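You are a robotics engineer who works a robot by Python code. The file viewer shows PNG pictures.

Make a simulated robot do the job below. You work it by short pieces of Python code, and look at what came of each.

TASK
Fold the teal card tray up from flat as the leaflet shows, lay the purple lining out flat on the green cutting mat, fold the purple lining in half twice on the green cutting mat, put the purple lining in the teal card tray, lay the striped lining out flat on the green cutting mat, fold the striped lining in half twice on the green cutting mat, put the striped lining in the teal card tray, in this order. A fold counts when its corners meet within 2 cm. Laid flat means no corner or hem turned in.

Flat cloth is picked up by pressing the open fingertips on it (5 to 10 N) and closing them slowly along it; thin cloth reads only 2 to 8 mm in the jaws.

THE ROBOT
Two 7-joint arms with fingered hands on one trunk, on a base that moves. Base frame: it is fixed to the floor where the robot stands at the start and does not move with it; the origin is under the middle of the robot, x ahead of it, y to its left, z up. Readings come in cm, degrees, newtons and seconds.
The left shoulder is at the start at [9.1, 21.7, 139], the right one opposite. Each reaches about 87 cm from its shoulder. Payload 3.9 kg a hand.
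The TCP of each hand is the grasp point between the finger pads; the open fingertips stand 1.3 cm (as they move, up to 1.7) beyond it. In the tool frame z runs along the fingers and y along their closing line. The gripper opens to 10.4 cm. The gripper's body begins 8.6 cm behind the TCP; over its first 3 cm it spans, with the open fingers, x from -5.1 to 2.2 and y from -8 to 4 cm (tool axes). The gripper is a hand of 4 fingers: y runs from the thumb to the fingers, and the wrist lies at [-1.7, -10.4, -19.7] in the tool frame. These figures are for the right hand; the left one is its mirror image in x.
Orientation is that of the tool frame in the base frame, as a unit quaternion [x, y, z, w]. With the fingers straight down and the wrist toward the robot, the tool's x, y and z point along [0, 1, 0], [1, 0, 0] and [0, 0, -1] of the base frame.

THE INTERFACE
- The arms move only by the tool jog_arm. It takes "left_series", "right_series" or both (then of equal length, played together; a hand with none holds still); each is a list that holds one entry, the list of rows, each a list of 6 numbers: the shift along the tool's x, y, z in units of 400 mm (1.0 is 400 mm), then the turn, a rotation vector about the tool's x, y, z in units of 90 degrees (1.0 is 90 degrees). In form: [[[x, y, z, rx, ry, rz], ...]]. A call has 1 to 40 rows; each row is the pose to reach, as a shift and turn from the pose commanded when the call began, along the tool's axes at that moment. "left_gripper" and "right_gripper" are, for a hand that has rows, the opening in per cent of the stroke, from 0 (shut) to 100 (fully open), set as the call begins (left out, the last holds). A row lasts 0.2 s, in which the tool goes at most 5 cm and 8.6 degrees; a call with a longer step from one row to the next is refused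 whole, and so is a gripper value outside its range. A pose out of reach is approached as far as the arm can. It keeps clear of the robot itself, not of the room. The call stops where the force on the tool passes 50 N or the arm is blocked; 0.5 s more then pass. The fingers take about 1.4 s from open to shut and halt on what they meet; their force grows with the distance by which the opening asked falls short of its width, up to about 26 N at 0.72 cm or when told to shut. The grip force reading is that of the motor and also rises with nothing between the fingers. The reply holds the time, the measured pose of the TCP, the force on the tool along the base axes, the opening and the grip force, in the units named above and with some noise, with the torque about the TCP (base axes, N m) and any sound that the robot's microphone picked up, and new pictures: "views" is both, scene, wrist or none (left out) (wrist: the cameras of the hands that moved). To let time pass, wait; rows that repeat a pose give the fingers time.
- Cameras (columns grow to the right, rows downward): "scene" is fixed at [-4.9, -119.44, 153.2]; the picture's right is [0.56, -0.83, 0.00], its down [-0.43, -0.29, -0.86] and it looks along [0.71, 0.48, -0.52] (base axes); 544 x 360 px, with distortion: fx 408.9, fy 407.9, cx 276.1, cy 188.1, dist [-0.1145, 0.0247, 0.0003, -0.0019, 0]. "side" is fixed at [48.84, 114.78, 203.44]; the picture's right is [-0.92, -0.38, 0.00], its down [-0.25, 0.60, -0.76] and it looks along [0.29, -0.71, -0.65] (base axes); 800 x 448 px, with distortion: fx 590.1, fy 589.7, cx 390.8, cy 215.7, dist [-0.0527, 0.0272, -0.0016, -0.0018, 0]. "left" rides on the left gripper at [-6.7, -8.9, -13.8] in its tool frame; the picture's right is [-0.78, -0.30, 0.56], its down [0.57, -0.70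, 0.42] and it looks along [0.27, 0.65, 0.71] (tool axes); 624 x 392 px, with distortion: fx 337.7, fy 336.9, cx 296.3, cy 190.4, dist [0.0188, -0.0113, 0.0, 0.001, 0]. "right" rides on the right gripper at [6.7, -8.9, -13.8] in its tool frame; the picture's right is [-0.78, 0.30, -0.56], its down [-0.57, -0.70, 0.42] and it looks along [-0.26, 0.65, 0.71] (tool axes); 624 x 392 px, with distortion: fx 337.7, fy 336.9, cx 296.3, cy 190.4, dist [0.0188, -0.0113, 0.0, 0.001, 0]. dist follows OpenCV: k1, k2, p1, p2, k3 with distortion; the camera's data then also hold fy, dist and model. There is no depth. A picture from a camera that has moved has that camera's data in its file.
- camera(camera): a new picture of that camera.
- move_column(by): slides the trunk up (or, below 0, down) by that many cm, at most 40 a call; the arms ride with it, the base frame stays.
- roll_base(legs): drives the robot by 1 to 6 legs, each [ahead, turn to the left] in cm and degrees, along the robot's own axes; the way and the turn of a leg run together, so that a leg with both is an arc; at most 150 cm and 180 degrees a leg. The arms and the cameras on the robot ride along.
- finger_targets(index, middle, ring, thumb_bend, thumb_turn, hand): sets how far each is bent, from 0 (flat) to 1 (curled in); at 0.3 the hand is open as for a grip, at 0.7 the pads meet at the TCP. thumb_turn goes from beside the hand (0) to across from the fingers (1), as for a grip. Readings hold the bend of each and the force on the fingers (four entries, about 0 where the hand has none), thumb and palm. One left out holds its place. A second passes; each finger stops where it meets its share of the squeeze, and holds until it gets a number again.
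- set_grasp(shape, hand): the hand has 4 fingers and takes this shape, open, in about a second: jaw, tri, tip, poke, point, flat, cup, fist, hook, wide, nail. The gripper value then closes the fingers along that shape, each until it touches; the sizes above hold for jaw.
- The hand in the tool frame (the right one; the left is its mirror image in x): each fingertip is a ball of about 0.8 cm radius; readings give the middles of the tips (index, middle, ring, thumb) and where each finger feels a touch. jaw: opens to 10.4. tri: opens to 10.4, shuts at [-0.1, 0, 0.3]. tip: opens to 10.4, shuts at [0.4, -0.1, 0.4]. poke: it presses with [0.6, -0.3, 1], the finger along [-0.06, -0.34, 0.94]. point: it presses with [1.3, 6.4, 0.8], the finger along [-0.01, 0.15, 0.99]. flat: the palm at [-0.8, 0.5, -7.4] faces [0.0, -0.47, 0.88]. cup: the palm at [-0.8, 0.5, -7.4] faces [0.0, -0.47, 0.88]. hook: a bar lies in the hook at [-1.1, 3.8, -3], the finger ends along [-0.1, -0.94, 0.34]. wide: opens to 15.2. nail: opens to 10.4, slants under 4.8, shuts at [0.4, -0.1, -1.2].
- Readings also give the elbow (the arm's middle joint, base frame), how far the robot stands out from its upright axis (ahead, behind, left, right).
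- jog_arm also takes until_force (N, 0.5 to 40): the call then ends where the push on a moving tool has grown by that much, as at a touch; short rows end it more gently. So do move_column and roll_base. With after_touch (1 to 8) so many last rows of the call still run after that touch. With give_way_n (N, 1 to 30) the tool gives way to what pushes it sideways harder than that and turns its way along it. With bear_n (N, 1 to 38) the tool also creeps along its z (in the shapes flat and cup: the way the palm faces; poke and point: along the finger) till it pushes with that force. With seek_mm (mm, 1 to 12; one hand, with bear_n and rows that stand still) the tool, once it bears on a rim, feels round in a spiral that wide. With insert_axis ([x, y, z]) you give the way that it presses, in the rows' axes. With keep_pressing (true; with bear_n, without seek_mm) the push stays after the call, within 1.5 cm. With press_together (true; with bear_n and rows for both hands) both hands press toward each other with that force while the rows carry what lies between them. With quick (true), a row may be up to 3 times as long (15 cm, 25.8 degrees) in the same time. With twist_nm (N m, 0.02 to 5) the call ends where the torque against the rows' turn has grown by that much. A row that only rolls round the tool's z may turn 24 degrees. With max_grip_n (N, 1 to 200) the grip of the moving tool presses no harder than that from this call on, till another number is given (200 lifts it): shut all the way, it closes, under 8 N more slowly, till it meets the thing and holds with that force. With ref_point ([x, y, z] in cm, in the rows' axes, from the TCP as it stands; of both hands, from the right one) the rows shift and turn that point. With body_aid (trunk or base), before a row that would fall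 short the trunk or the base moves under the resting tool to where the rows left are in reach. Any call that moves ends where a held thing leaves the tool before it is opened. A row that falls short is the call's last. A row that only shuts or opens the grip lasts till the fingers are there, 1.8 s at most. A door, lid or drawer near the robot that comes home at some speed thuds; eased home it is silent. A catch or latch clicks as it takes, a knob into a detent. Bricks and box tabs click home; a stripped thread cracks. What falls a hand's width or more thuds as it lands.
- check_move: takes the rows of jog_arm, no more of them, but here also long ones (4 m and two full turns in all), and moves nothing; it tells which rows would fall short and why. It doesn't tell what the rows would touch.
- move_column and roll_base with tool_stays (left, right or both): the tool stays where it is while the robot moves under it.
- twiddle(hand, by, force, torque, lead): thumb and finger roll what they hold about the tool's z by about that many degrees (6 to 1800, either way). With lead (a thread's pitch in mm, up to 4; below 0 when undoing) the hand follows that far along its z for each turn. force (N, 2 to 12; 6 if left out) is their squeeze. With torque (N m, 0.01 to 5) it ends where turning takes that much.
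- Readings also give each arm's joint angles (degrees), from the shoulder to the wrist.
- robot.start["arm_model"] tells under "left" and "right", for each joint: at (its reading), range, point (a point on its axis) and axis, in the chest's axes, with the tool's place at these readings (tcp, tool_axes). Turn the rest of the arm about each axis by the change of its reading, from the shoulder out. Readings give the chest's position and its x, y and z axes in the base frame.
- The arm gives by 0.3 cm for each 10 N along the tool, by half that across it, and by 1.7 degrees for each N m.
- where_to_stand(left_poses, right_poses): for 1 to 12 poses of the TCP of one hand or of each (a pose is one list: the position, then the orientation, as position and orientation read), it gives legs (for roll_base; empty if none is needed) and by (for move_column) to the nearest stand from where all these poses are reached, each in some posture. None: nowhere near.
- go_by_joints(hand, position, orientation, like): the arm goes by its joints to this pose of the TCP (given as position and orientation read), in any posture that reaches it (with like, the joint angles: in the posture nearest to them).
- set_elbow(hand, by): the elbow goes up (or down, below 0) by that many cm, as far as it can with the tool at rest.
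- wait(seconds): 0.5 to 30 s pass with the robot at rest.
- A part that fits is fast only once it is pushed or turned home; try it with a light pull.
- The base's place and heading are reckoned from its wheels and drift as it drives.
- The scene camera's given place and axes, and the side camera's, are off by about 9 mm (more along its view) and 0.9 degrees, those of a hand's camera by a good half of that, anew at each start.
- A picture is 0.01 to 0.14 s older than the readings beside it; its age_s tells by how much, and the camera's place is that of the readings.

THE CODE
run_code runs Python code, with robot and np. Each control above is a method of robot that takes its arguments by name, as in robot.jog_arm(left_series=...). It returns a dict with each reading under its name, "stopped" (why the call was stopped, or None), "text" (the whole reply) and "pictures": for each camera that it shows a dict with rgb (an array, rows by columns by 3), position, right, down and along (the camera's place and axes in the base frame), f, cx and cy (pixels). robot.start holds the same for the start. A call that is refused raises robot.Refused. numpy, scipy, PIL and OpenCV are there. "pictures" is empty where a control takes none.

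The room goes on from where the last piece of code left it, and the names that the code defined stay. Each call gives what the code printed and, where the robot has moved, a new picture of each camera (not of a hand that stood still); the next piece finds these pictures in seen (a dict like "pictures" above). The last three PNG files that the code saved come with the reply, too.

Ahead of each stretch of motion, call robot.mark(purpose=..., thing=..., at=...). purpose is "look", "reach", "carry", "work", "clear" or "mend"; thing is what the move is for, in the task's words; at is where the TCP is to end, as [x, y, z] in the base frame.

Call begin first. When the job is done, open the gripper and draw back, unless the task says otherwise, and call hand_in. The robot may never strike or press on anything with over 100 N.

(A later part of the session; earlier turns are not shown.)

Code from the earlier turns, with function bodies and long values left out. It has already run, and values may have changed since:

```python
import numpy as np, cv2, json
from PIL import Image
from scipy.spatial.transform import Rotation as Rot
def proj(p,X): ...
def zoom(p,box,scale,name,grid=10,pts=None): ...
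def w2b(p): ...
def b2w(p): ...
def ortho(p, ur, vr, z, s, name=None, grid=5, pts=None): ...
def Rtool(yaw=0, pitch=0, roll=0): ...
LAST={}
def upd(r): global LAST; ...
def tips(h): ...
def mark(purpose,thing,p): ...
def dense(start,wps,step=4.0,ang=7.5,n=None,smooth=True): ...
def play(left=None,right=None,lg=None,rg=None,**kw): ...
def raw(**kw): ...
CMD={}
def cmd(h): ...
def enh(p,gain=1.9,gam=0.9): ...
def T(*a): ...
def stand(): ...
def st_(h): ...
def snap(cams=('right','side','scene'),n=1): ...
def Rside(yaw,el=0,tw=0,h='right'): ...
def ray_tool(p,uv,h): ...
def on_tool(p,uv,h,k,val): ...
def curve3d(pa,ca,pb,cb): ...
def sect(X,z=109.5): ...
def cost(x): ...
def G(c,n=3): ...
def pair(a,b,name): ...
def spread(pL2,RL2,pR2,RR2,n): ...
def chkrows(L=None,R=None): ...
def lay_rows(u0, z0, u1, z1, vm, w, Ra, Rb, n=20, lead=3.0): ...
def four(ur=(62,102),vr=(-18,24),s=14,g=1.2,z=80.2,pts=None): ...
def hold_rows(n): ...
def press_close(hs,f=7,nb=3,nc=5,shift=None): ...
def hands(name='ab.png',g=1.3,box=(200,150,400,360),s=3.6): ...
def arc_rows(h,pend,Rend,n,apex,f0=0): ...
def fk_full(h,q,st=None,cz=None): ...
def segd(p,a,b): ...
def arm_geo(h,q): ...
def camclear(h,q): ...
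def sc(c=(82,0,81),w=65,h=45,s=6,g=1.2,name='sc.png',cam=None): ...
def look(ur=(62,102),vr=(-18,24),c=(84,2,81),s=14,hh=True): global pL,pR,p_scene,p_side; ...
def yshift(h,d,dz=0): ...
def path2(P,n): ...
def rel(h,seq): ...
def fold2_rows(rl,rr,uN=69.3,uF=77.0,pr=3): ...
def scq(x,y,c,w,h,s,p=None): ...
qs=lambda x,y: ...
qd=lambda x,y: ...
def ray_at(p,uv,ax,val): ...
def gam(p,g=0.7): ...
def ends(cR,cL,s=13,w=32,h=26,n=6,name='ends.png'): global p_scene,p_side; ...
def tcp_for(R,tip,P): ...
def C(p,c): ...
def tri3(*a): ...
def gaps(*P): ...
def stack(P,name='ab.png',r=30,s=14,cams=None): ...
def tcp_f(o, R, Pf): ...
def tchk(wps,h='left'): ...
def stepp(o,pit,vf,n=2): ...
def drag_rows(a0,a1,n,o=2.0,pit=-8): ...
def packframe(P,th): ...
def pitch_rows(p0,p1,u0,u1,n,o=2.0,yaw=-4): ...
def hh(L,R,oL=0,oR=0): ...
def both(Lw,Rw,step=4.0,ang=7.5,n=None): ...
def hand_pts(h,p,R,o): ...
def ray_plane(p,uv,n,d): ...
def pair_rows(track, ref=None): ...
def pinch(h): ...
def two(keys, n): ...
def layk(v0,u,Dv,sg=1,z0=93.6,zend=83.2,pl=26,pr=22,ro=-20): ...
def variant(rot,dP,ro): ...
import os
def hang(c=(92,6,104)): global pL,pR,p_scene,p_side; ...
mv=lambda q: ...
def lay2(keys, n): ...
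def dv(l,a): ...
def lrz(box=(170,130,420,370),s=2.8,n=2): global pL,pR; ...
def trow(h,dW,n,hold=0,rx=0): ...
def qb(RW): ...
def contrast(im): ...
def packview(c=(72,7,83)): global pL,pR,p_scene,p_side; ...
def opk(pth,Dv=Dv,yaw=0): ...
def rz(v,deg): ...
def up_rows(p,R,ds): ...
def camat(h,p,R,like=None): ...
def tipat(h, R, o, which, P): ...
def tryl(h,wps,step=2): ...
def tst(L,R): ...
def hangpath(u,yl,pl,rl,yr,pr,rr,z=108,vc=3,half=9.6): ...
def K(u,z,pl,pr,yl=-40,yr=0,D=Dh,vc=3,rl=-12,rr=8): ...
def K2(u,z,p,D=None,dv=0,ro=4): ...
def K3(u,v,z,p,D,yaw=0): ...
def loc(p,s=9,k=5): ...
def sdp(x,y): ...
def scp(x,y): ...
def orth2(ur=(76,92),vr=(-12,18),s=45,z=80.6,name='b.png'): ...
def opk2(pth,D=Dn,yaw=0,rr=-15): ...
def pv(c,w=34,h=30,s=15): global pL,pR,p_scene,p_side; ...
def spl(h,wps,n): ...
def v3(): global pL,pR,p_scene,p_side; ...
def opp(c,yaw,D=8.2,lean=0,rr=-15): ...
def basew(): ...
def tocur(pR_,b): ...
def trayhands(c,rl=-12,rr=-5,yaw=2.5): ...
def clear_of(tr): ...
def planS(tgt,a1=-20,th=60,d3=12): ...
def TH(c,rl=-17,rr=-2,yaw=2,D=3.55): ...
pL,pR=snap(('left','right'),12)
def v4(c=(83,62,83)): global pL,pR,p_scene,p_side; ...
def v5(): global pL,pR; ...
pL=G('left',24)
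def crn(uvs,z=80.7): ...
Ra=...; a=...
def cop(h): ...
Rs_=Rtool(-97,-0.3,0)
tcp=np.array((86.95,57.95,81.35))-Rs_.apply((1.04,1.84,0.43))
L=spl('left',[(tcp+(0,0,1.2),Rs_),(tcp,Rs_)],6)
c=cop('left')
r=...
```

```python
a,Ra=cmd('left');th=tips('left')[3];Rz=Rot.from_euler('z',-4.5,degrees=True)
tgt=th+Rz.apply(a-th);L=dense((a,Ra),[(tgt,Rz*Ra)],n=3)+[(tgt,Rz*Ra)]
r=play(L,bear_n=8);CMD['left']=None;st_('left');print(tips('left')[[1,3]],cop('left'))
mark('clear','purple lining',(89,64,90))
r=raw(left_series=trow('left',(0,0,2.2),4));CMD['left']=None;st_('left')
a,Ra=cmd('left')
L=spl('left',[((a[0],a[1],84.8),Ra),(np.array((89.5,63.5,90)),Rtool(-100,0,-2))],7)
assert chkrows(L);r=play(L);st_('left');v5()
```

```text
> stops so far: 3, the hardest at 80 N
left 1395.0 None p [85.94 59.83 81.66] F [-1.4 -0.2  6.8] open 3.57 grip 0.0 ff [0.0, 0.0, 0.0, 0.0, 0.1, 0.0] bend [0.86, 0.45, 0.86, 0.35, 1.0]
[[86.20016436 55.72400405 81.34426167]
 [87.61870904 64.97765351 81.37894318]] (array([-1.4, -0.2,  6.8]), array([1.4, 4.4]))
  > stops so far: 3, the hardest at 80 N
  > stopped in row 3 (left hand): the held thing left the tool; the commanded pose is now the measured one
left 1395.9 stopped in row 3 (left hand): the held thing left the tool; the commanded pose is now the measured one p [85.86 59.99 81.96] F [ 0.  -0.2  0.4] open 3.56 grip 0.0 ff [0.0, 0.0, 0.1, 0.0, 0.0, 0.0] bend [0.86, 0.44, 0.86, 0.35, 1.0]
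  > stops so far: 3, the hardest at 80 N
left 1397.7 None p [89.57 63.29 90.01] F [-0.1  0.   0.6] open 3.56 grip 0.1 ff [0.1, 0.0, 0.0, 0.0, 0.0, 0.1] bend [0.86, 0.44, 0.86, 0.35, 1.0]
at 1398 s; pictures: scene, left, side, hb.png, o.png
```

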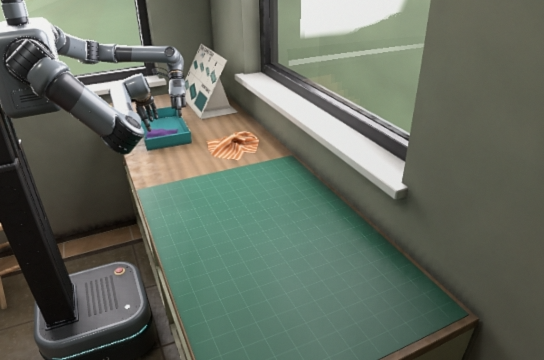

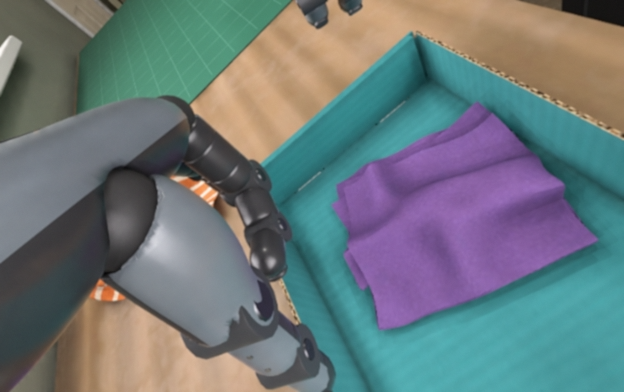

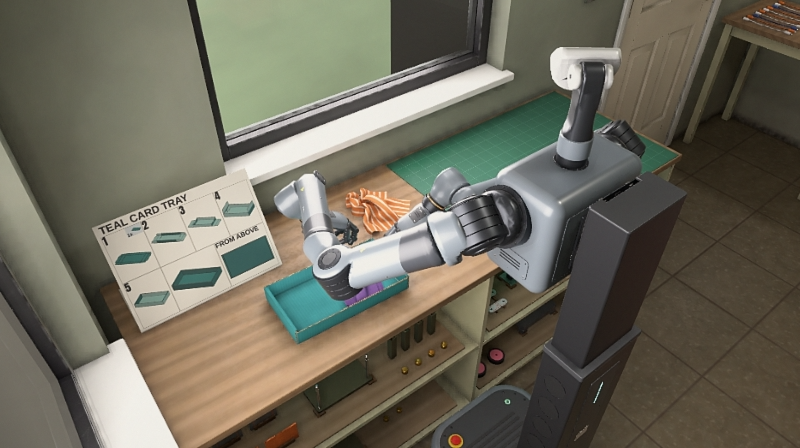

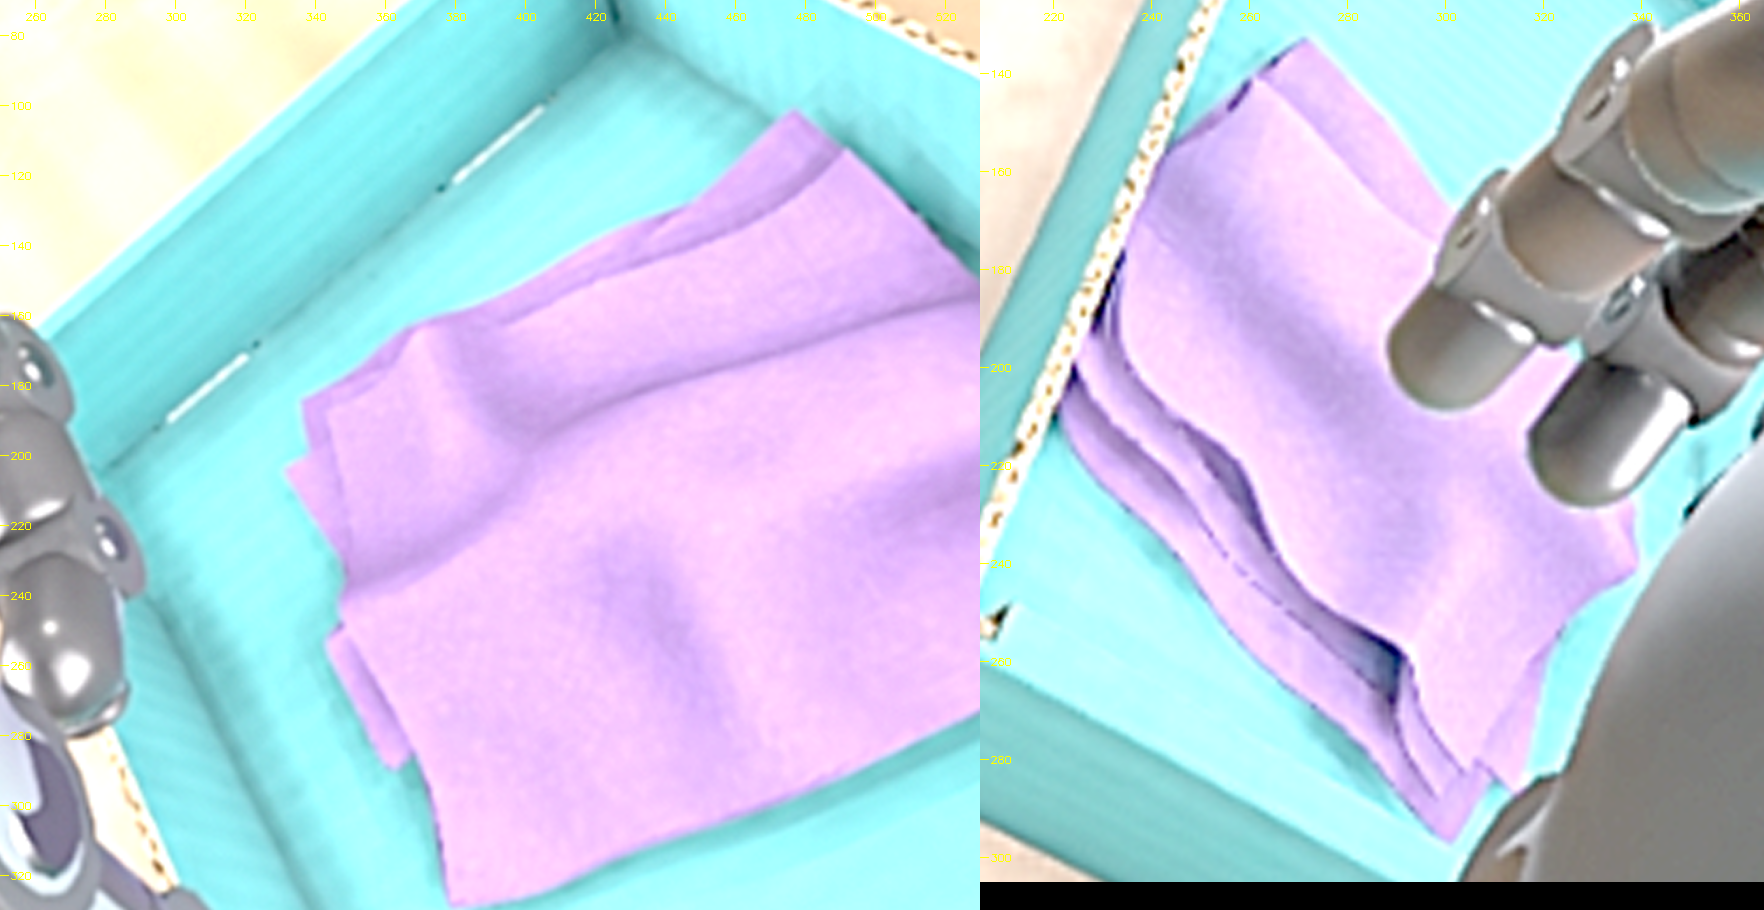

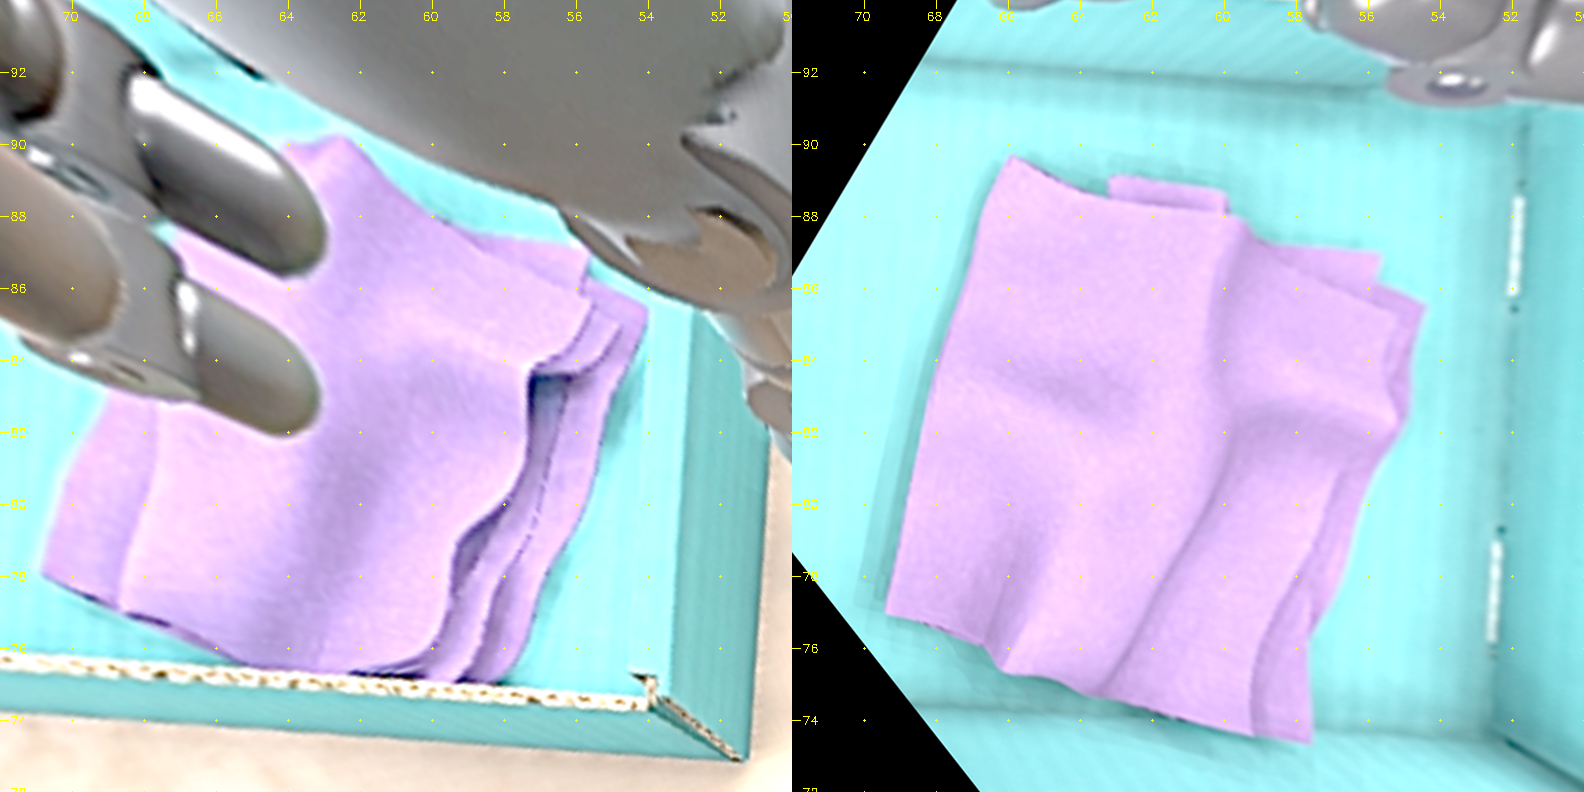

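```python
cs=[T((pL,a),(pR,b)) for a,b in [((336,185),(301,297)),((331.5,204.5),(314.5,287)),((343,186.5),(305,282)),((343,185),(299.5,287.5))]]
for c in cs: print(c)
P=np.array([c[0] for c in cs]);print(np.round(np.linalg.norm(P[:,None]-P[None],axis=2),2))
zoom(gam(enh(pL,2.0),.7),(320,160,385,225),13,'a_.png',10);zoom(gam(enh(pR,2.0),.6),(280,255,330,305),17,'b_.png',10);pair('a_.png','b_.png','hb.png');os.remove('a_.png');os.remove('b_.png')
```

```text
(array([85.6, 54.2, 80.4]), array([[-0.7,  0. ],
       [-0.5, -0.4]]))
(array([87. , 55.7, 80.7]), array([[-0.8,  0. ],
       [-0.5, -0.4]]))
(array([85.2, 55.4, 81.2]), array([[-1. ,  0.1],
       [-0.7, -0.5]]))
(array([85.1, 54.9, 80.6]), array([[-0.5,  0. ],
       [-0.3, -0.3]]))
[[0.   2.07 1.5  0.88]
 [2.07 0.   1.89 2.06]
 [1.5  1.89 0.   0.79]
 [0.88 2.06 0.79 0.  ]]
at 1398 s; pictures: hb.png
```

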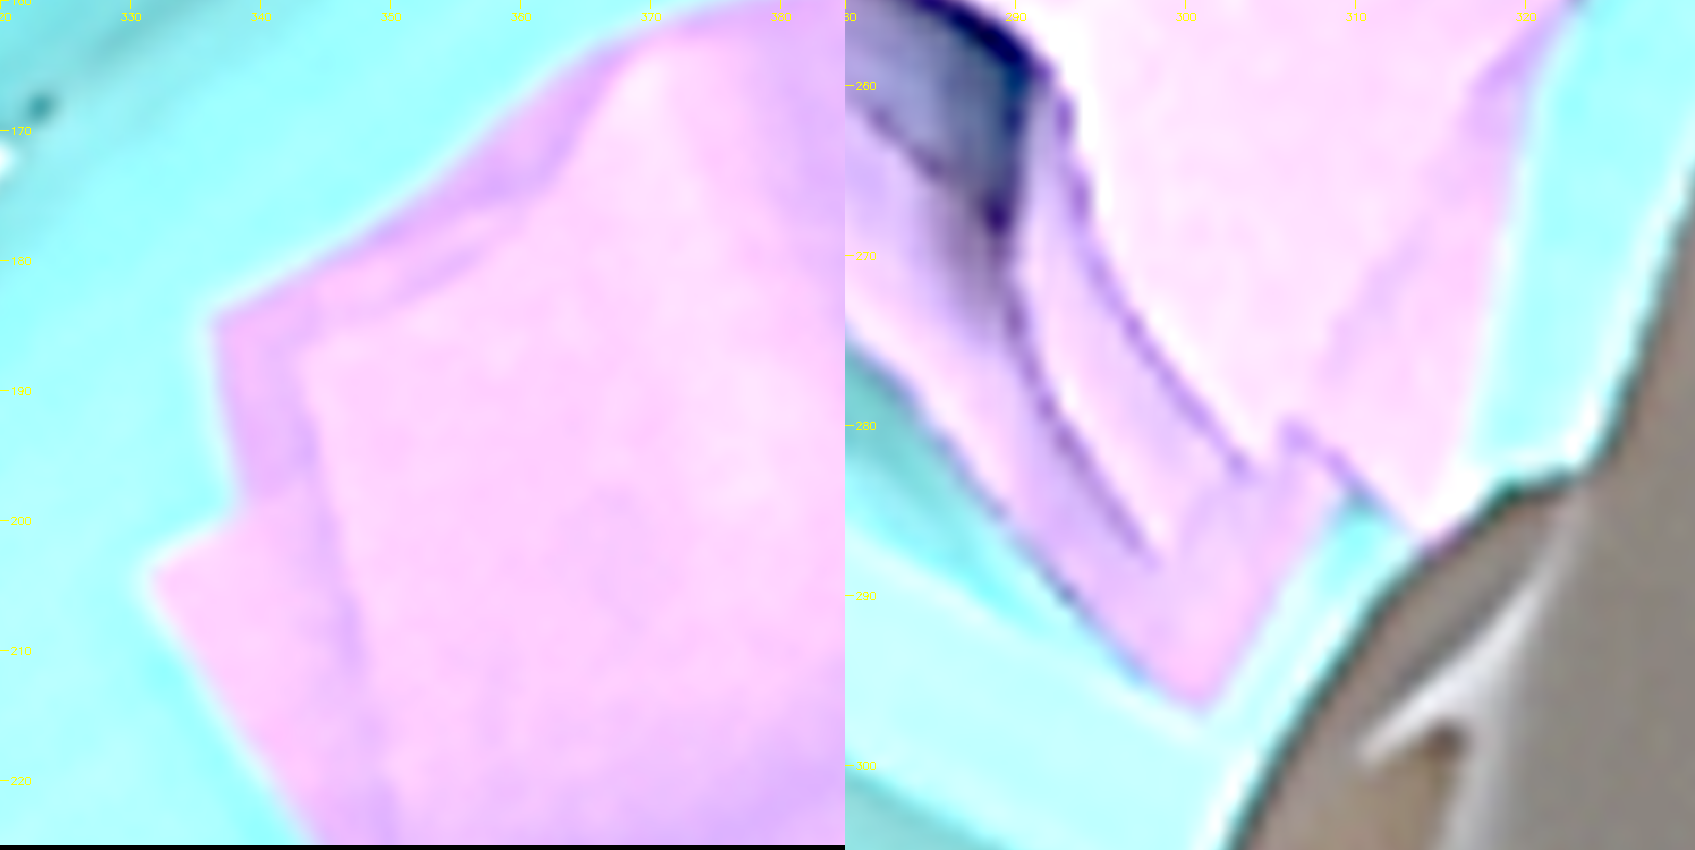

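```python
r=upd(robot.finger_targets(middle=0.56,hand='left'));CMD['left']=None
ft=np.array(LAST['left_fingertips']);print(ft)
Rs_=Rtool(-100.5,0.6,0)
tcp=np.array((86.7,56.45,81.45))-Rs_.apply(ft[1]);print(tcp,tcp+Rs_.apply(ft[3]))
mark('mend','purple lining',tcp)
L=spl('left',[(tcp+(0.1,0.1,3),Rs_),(tcp+(0,0,1.2),Rs_),(tcp,Rs_)],9)
assert chkrows(L);r=play(L);st_('left')
r=raw(left_series=hold_rows(4),bear_n=8);CMD['left']=None;st_('left');print(tips('left')[[1,3]],cop('left'));v4()
```

```text
[[-0.58 -1.51 -2.94]
 [ 1.11  2.63  0.44]
 [ 2.87 -1.6  -3.3 ]
 [ 0.64 -5.38  0.17]]
[86.08867987 59.24263048 81.86243508] [87.69801197 64.4138707  81.6361062 ]
  > stops so far: 3, the hardest at 80 N
left 1400.9 None p [86.   59.27 81.91] F [ 0.1 -0.  -0.6] open 3.55 grip 0.2 ff [0.0, 0.0, 0.0, 0.0, 0.0, 0.0] bend [0.86, 0.56, 0.86, 0.35, 1.0]
  > stops so far: 3, the hardest at 80 N
left 1401.9 None p [86.07 59.27 81.62] F [-1.5 -0.9  7.7] open 3.6 grip 0.0 ff [0.1, 0.1, 0.0, 0.0, 0.0, 0.0] bend [0.86, 0.57, 0.86, 0.35, 1.0]
[[86.71604086 56.60130046 81.40510316]
 [87.70550427 64.43437418 81.43540735]] (array([-1.5, -0.9,  7.7]), array([1.2, 2.5]))
at 1402 s; pictures: scene, left, side, hb.png
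```

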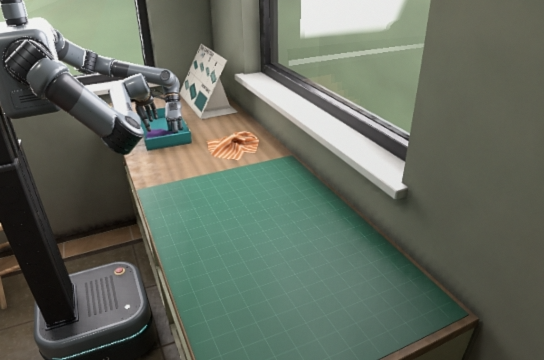

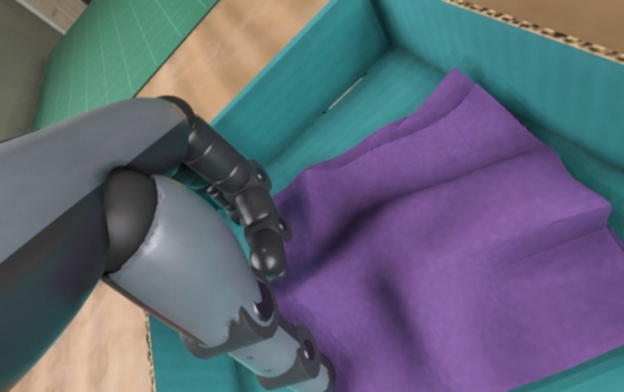

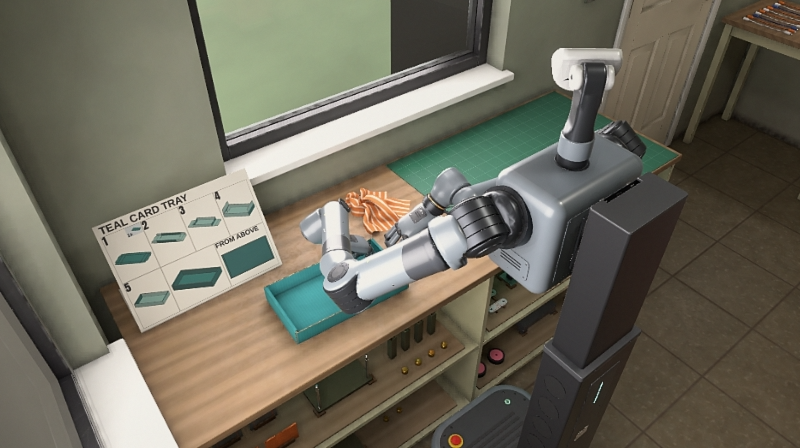

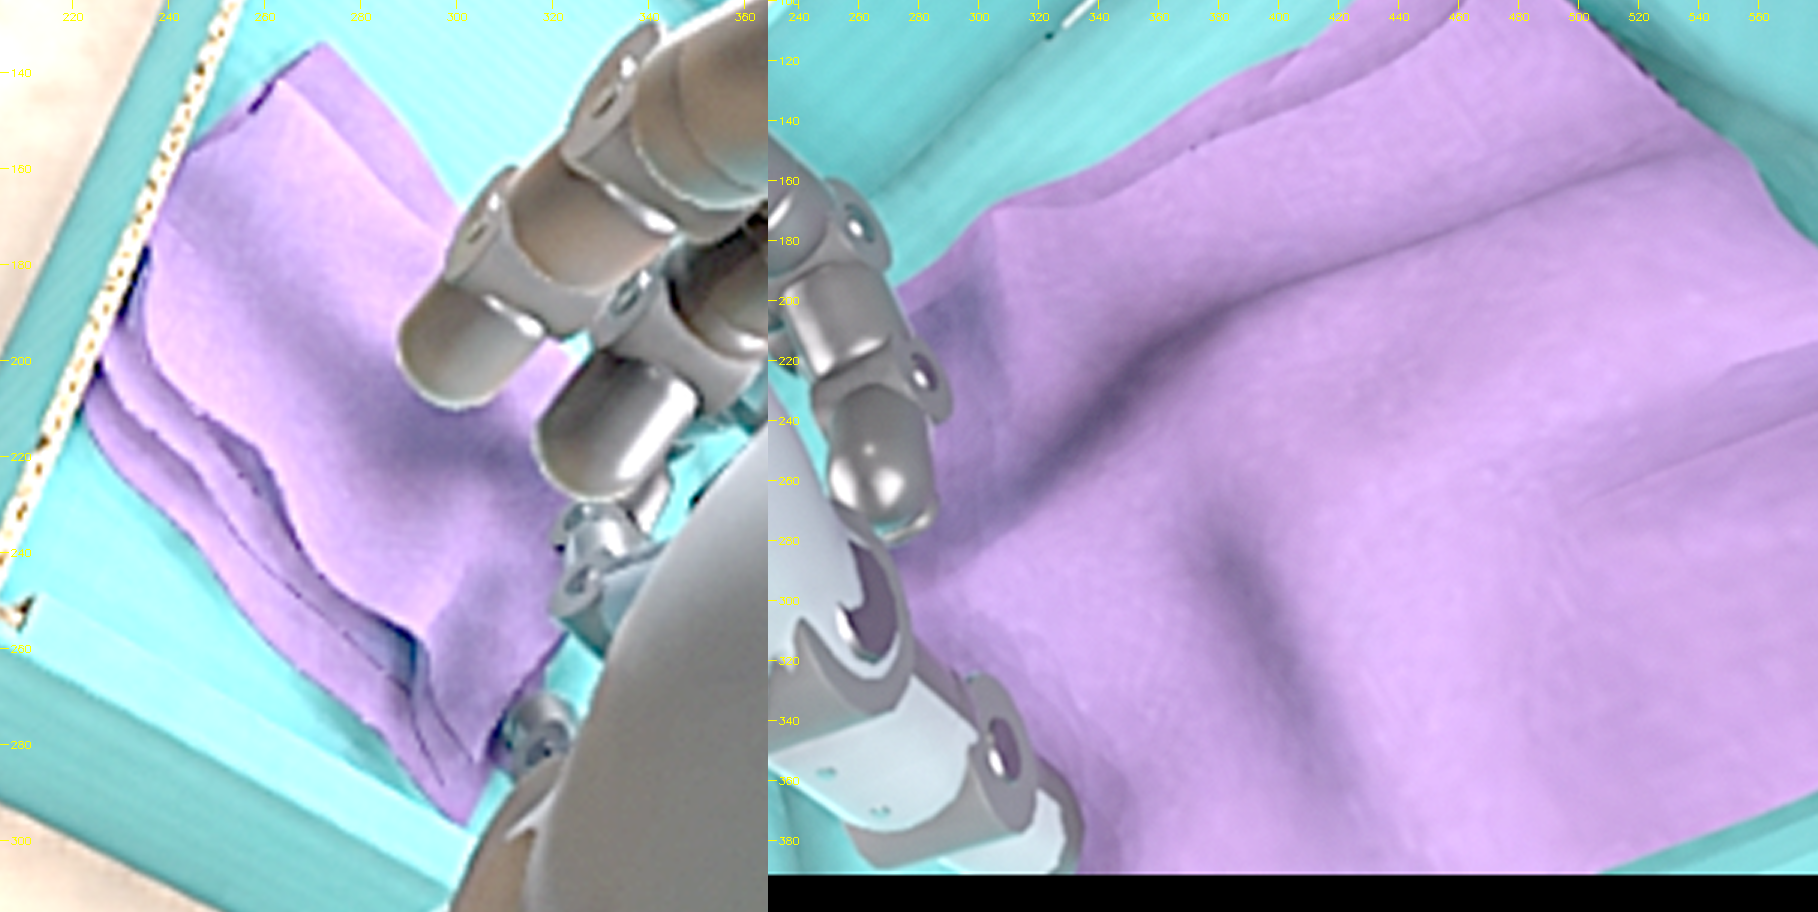

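```python
r=upd(robot.finger_targets(middle=0.46,hand='left'));st_('left');print(tips('left')[[1,3]],cop('left'))
a,Ra=cmd('left');CMD['left']=None
mark('clear','purple lining',(89,64,90))
r=raw(left_series=trow('left',(0,0,2.2),4));CMD['left']=None;st_('left')
a,Ra=cmd('left')
L=spl('left',[((a[0],a[1],84.8),Ra),(np.array((89.5,63.5,90)),Rtool(-100,0,-2))],7)
assert chkrows(L);r=play(L);st_('left');v5()
zoom(gam(enh(pL,2.0),.7),(320,160,385,225),13,'a_.png',10);zoom(gam(enh(pR,2.0),.6),(280,255,330,305),17,'b_.png',10);pair('a_.png','b_.png','hb.png');os.remove('a_.png');os.remove('b_.png')
```

```text
left 1402.8 None p [86.11 59.3  81.61] F [-0.3 -0.4  8.5] open 3.54 grip 0.0 ff [0.1, 0.0, 0.0, 0.0, 0.0, 0.0] bend [0.86, 0.48, 0.86, 0.35, 1.0]
[[86.5409806  55.5280529  81.31      ]
 [87.73434719 64.47156318 81.44      ]] (array([-0.3, -0.4,  8.5]), array([0.8, 2.8]))
  > stops so far: 3, the hardest at 80 N
  > stopped in row 4 (left hand): the held thing left the tool; the commanded pose is now the measured one
left 1403.9 stopped in row 4 (left hand): the held thing left the tool; the commanded pose is now the measured one p [85.9  59.39 82.39] F [ 0.3  0.3 -0.9] open 3.55 grip 0.1 ff [0.1, 0.0, 0.1, 0.1, 0.1, 0.0] bend [0.86, 0.46, 0.86, 0.35, 1.0]
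  > stops so far: 3, the hardest at 80 N
left 1405.8 None p [89.48 63.46 89.84] F [-0.7 -0.3  0. ] open 3.55 grip 0.0 ff [0.0, 0.0, 0.0, 0.1, 0.0, 0.0] bend [0.86, 0.46, 0.86, 0.35, 1.0]
at 1406 s; pictures: scene, left, side, o.png, hb.png
```

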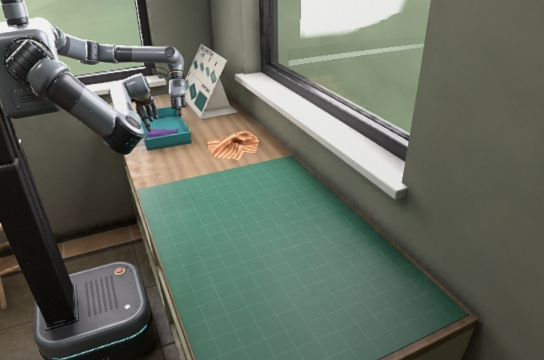

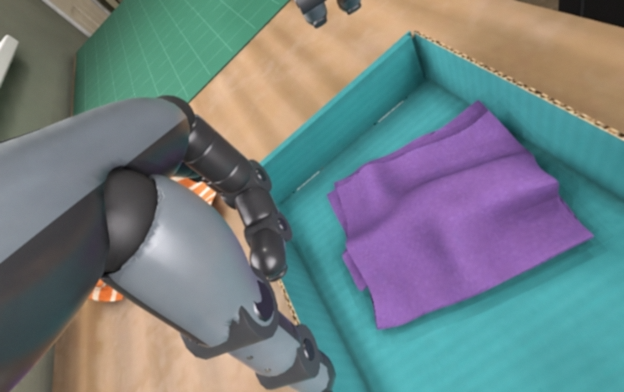

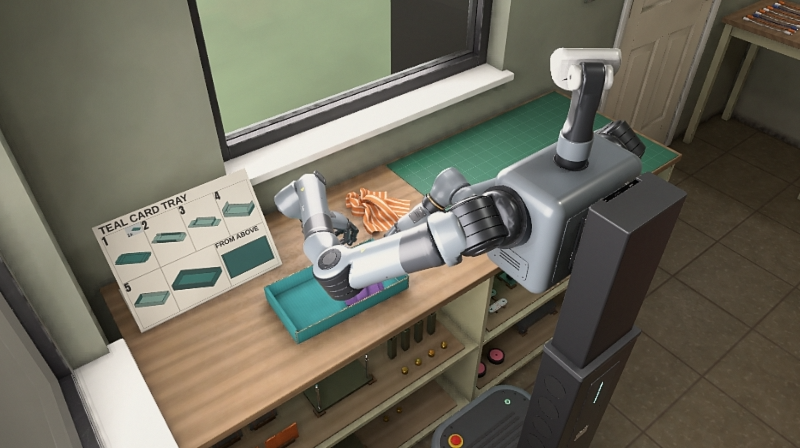

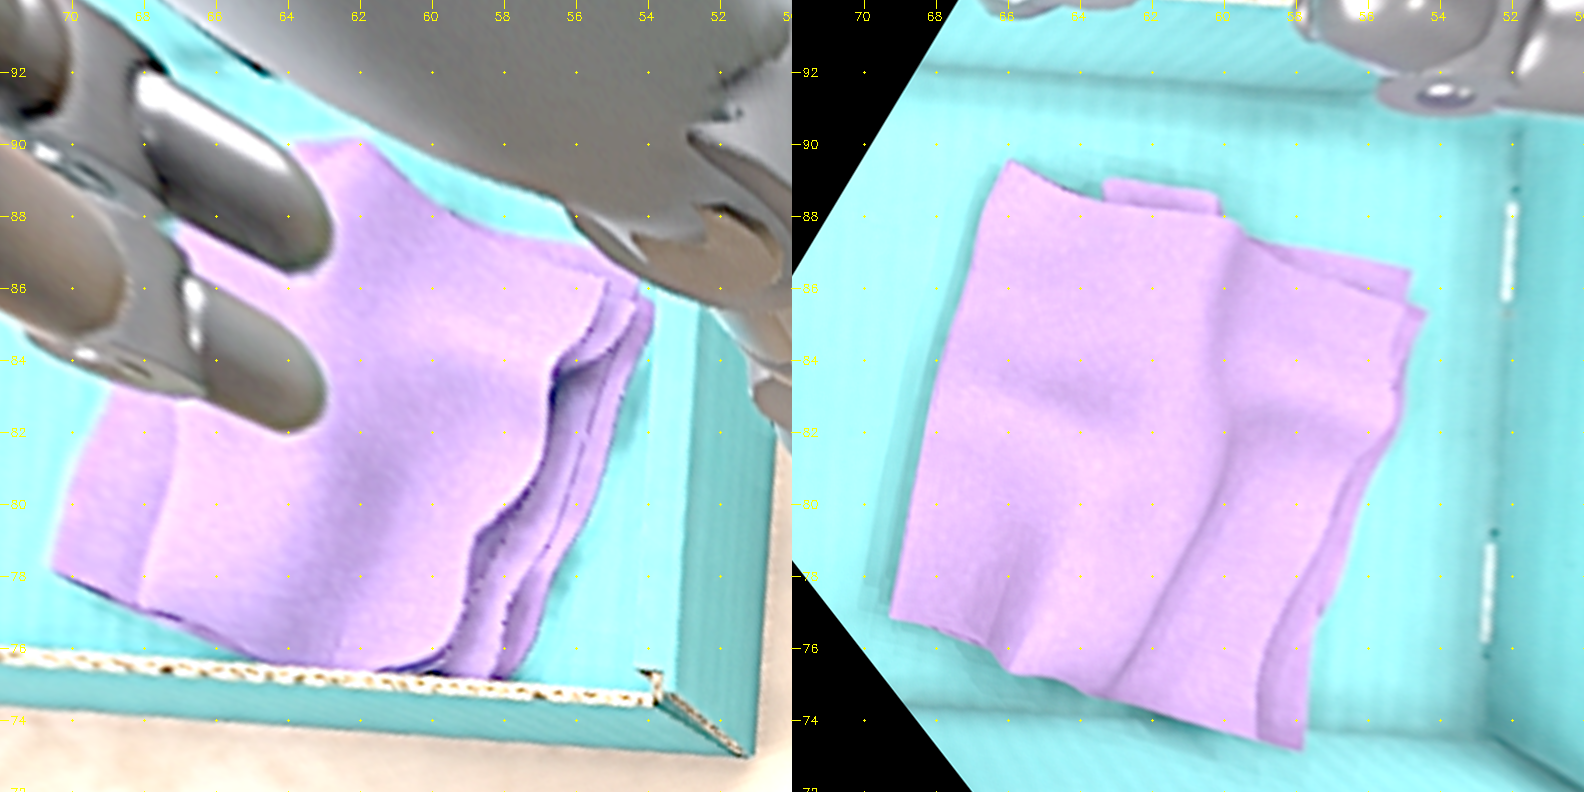

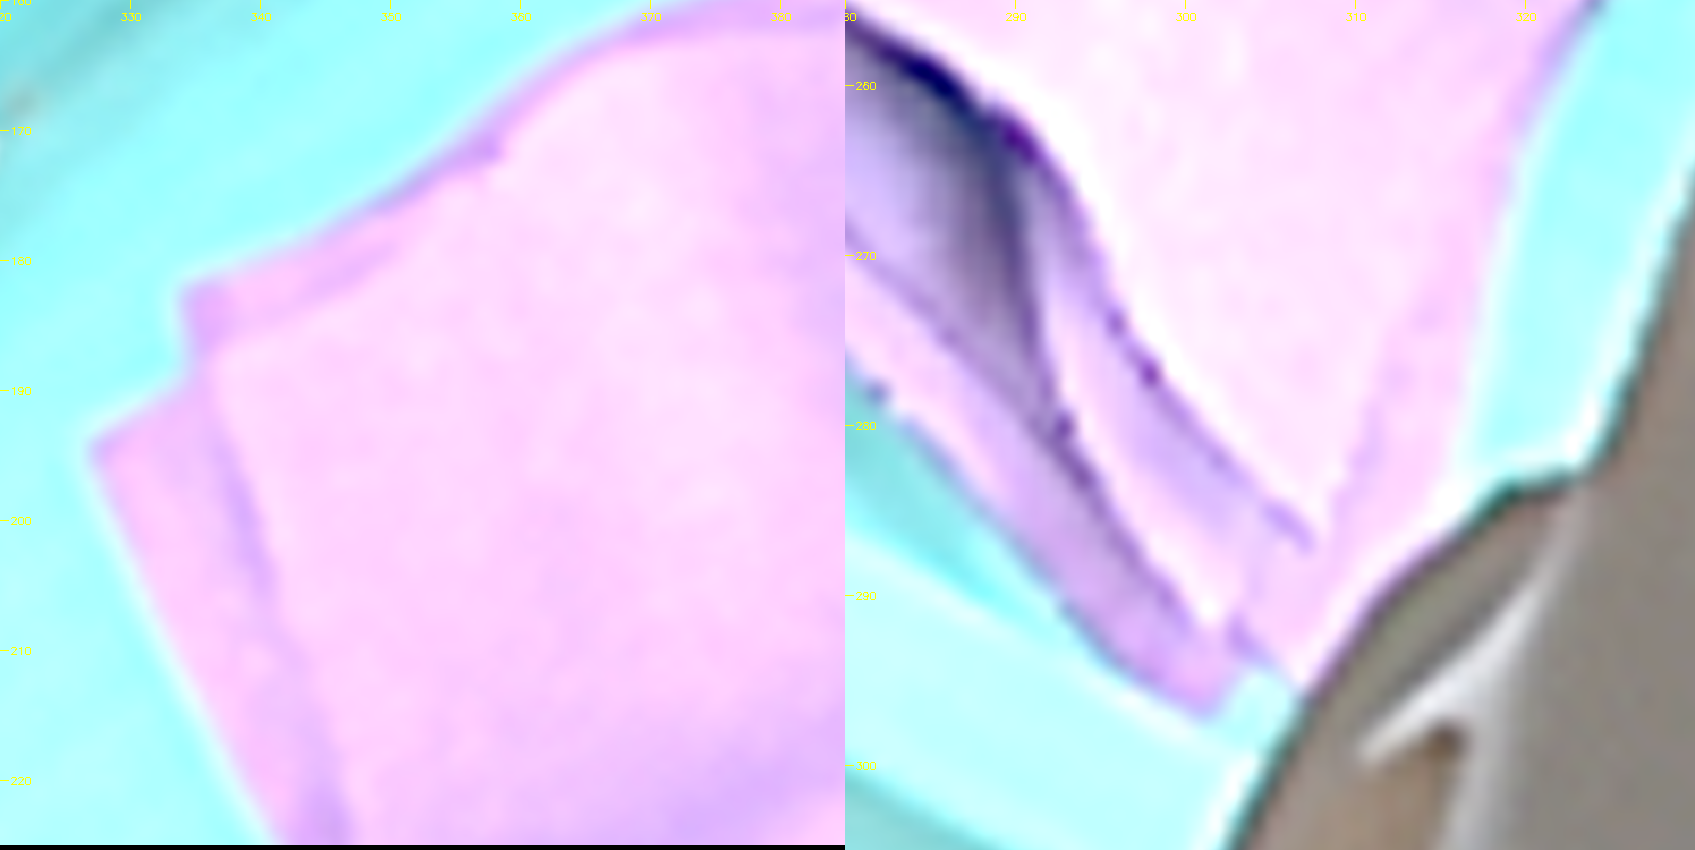

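```python
cs=[T((pL,a),(pR,b))[0] for a,b in [((334,182.5),(301.5,297)),((327,194),(307,295.5)),((336,188),(308,287.5)),((337,183),(301.5,292.5))]]
P=np.array(cs);print(P,np.round(np.linalg.norm(P[:,None]-P[None],axis=2).max(),2))
p_scene=G('scene',24);p_side=G('side',24)
sc((105,37,82),w=34,h=22,s=14,g=1.3,name='a_.png');sc((105,37,82),w=42,h=30,s=11,g=1.3,name='b_.png',cam=p_side);pair('a_.png','b_.png','a.png')
ortho(p_scene,(90,122),(20,54),81,24,'a_.png',2);ortho(p_side,(90,122),(20,54),81,24,'b_.png',2);pair('a_.png','b_.png','o.png');os.remove('a_.png');os.remove('b_.png')
```

```text
[[85.5 54.1 80.5]
 [86.5 54.5 80.3]
 [85.7 55.  81. ]
 [85.3 54.4 80.6]] 1.24
at 1406 s; pictures: a.png, o.png
```

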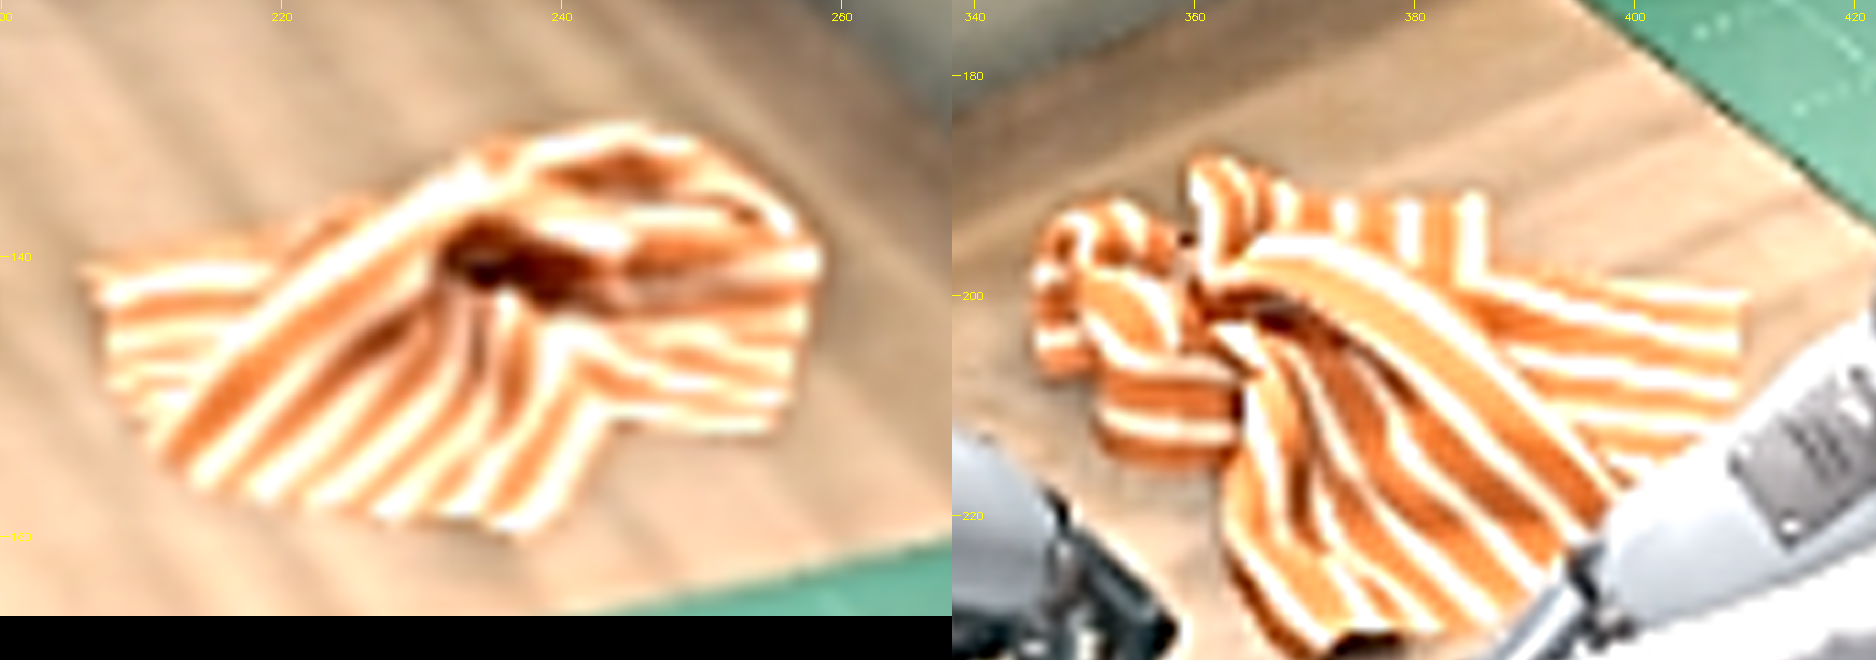

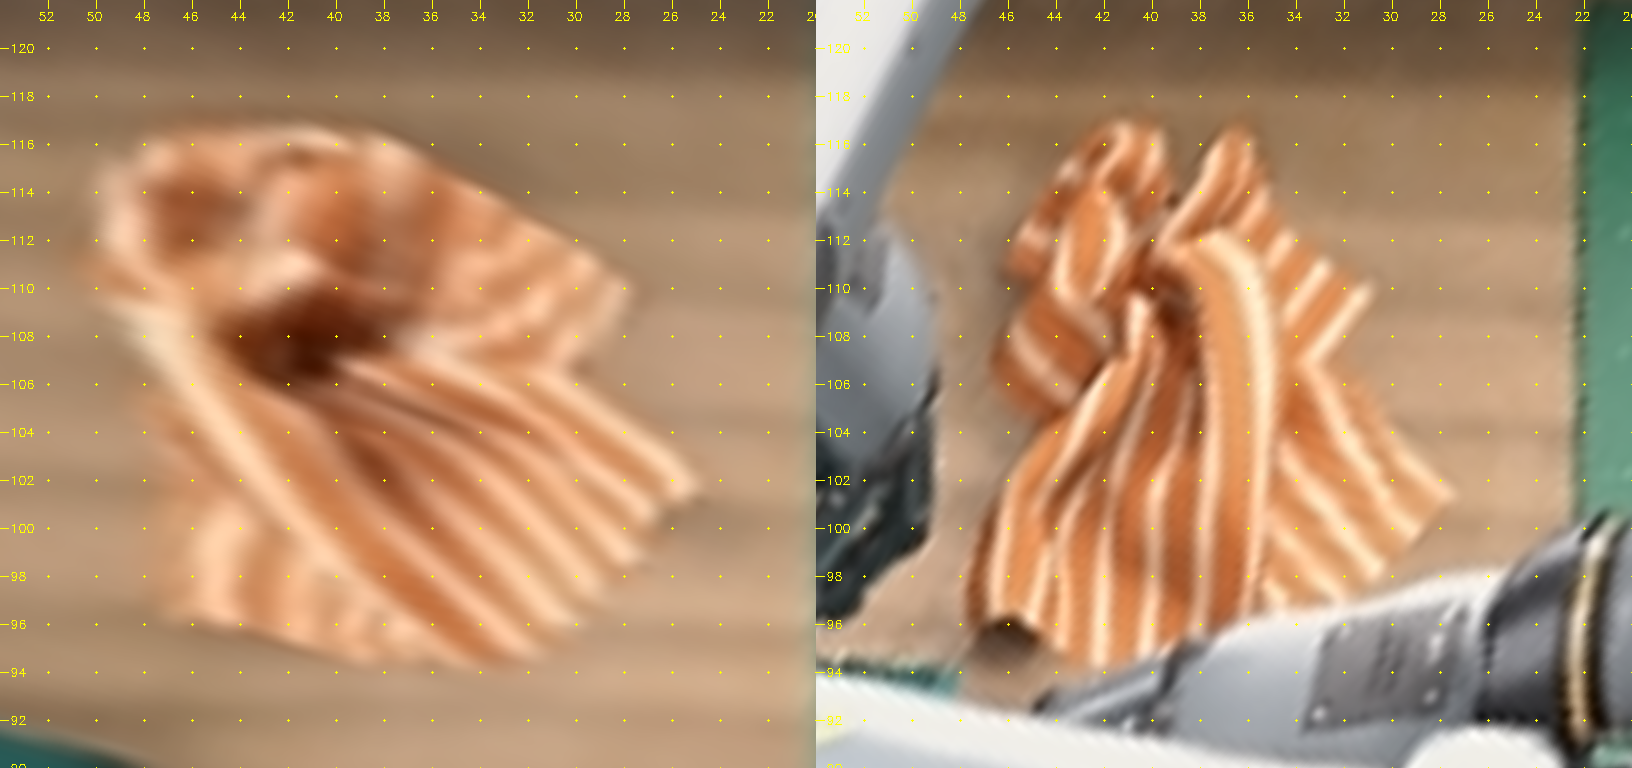

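```python
CMD['left']=CMD['right']=None
Lw=[(np.array((91,58,93)),Rtool(-62,2,0)),(np.array((93.5,48,91)),Rtool(-6,3,4))]
Rw=[(np.array((84,33,92)),Rtool(66,4,-5)),(np.array((98.5,24.5,88.5)),Rtool(48,3,-3))]
L,R=spl('left',Lw,17),spl('right',Rw,17)
assert chkrows(L,R);print(min(hh(L,R,4.4,6)))
mark('reach','striped lining',(99,37,82))
r=play(L,R,lg=42,rg=42);st_('left');st_('right');print(LAST['left_joint angles'],LAST['right_joint angles'])
pL,pR=snap(('left','right'),6)
Image.fromarray(np.hstack([gam(enh(pL,1.1),.8)['rgb'],gam(enh(pR,1.1),.8)['rgb']])).resize((1872,588)).save('lr.png')
ortho(pL,(90,122),(20,54),80.5,24,'a_.png',2);ortho(pR,(90,122),(20,54),80.5,24,'b_.png',2);pair('a_.png','b_.png','o.png');os.remove('a_.png');os.remove('b_.png')
```

```text
(8.9, 3, 19)
  > stops so far: 3, the hardest at 80 N
left 1409.7 None p [93.49 48.05 91.06] F [-0.   0.4 -0.2] open 4.37 grip 0.1 ff [0.0, 0.0, 0.1, 0.1, 0.0, 0.1] bend [0.53, 0.53, 0.53, 0.53, 1.0]
right 1409.7 None p [98.36 24.45 88.58] F [ 0.2 -0.2  0.2] open 4.43 grip 0.0 ff [0.0, 0.0, 0.0, 0.0, 0.0, 0.0] bend [0.53, 0.54, 0.54, 0.52, 1.0]
[24.9, 36.1, -47.8, 107.0, 8.4, -72.3, 53.7] [39.5, 47.1, -54.3, 92.3, 58.6, -42.0, -2.8]
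at 1410 s; pictures: scene, right, left, side, lr.png, o.png
```

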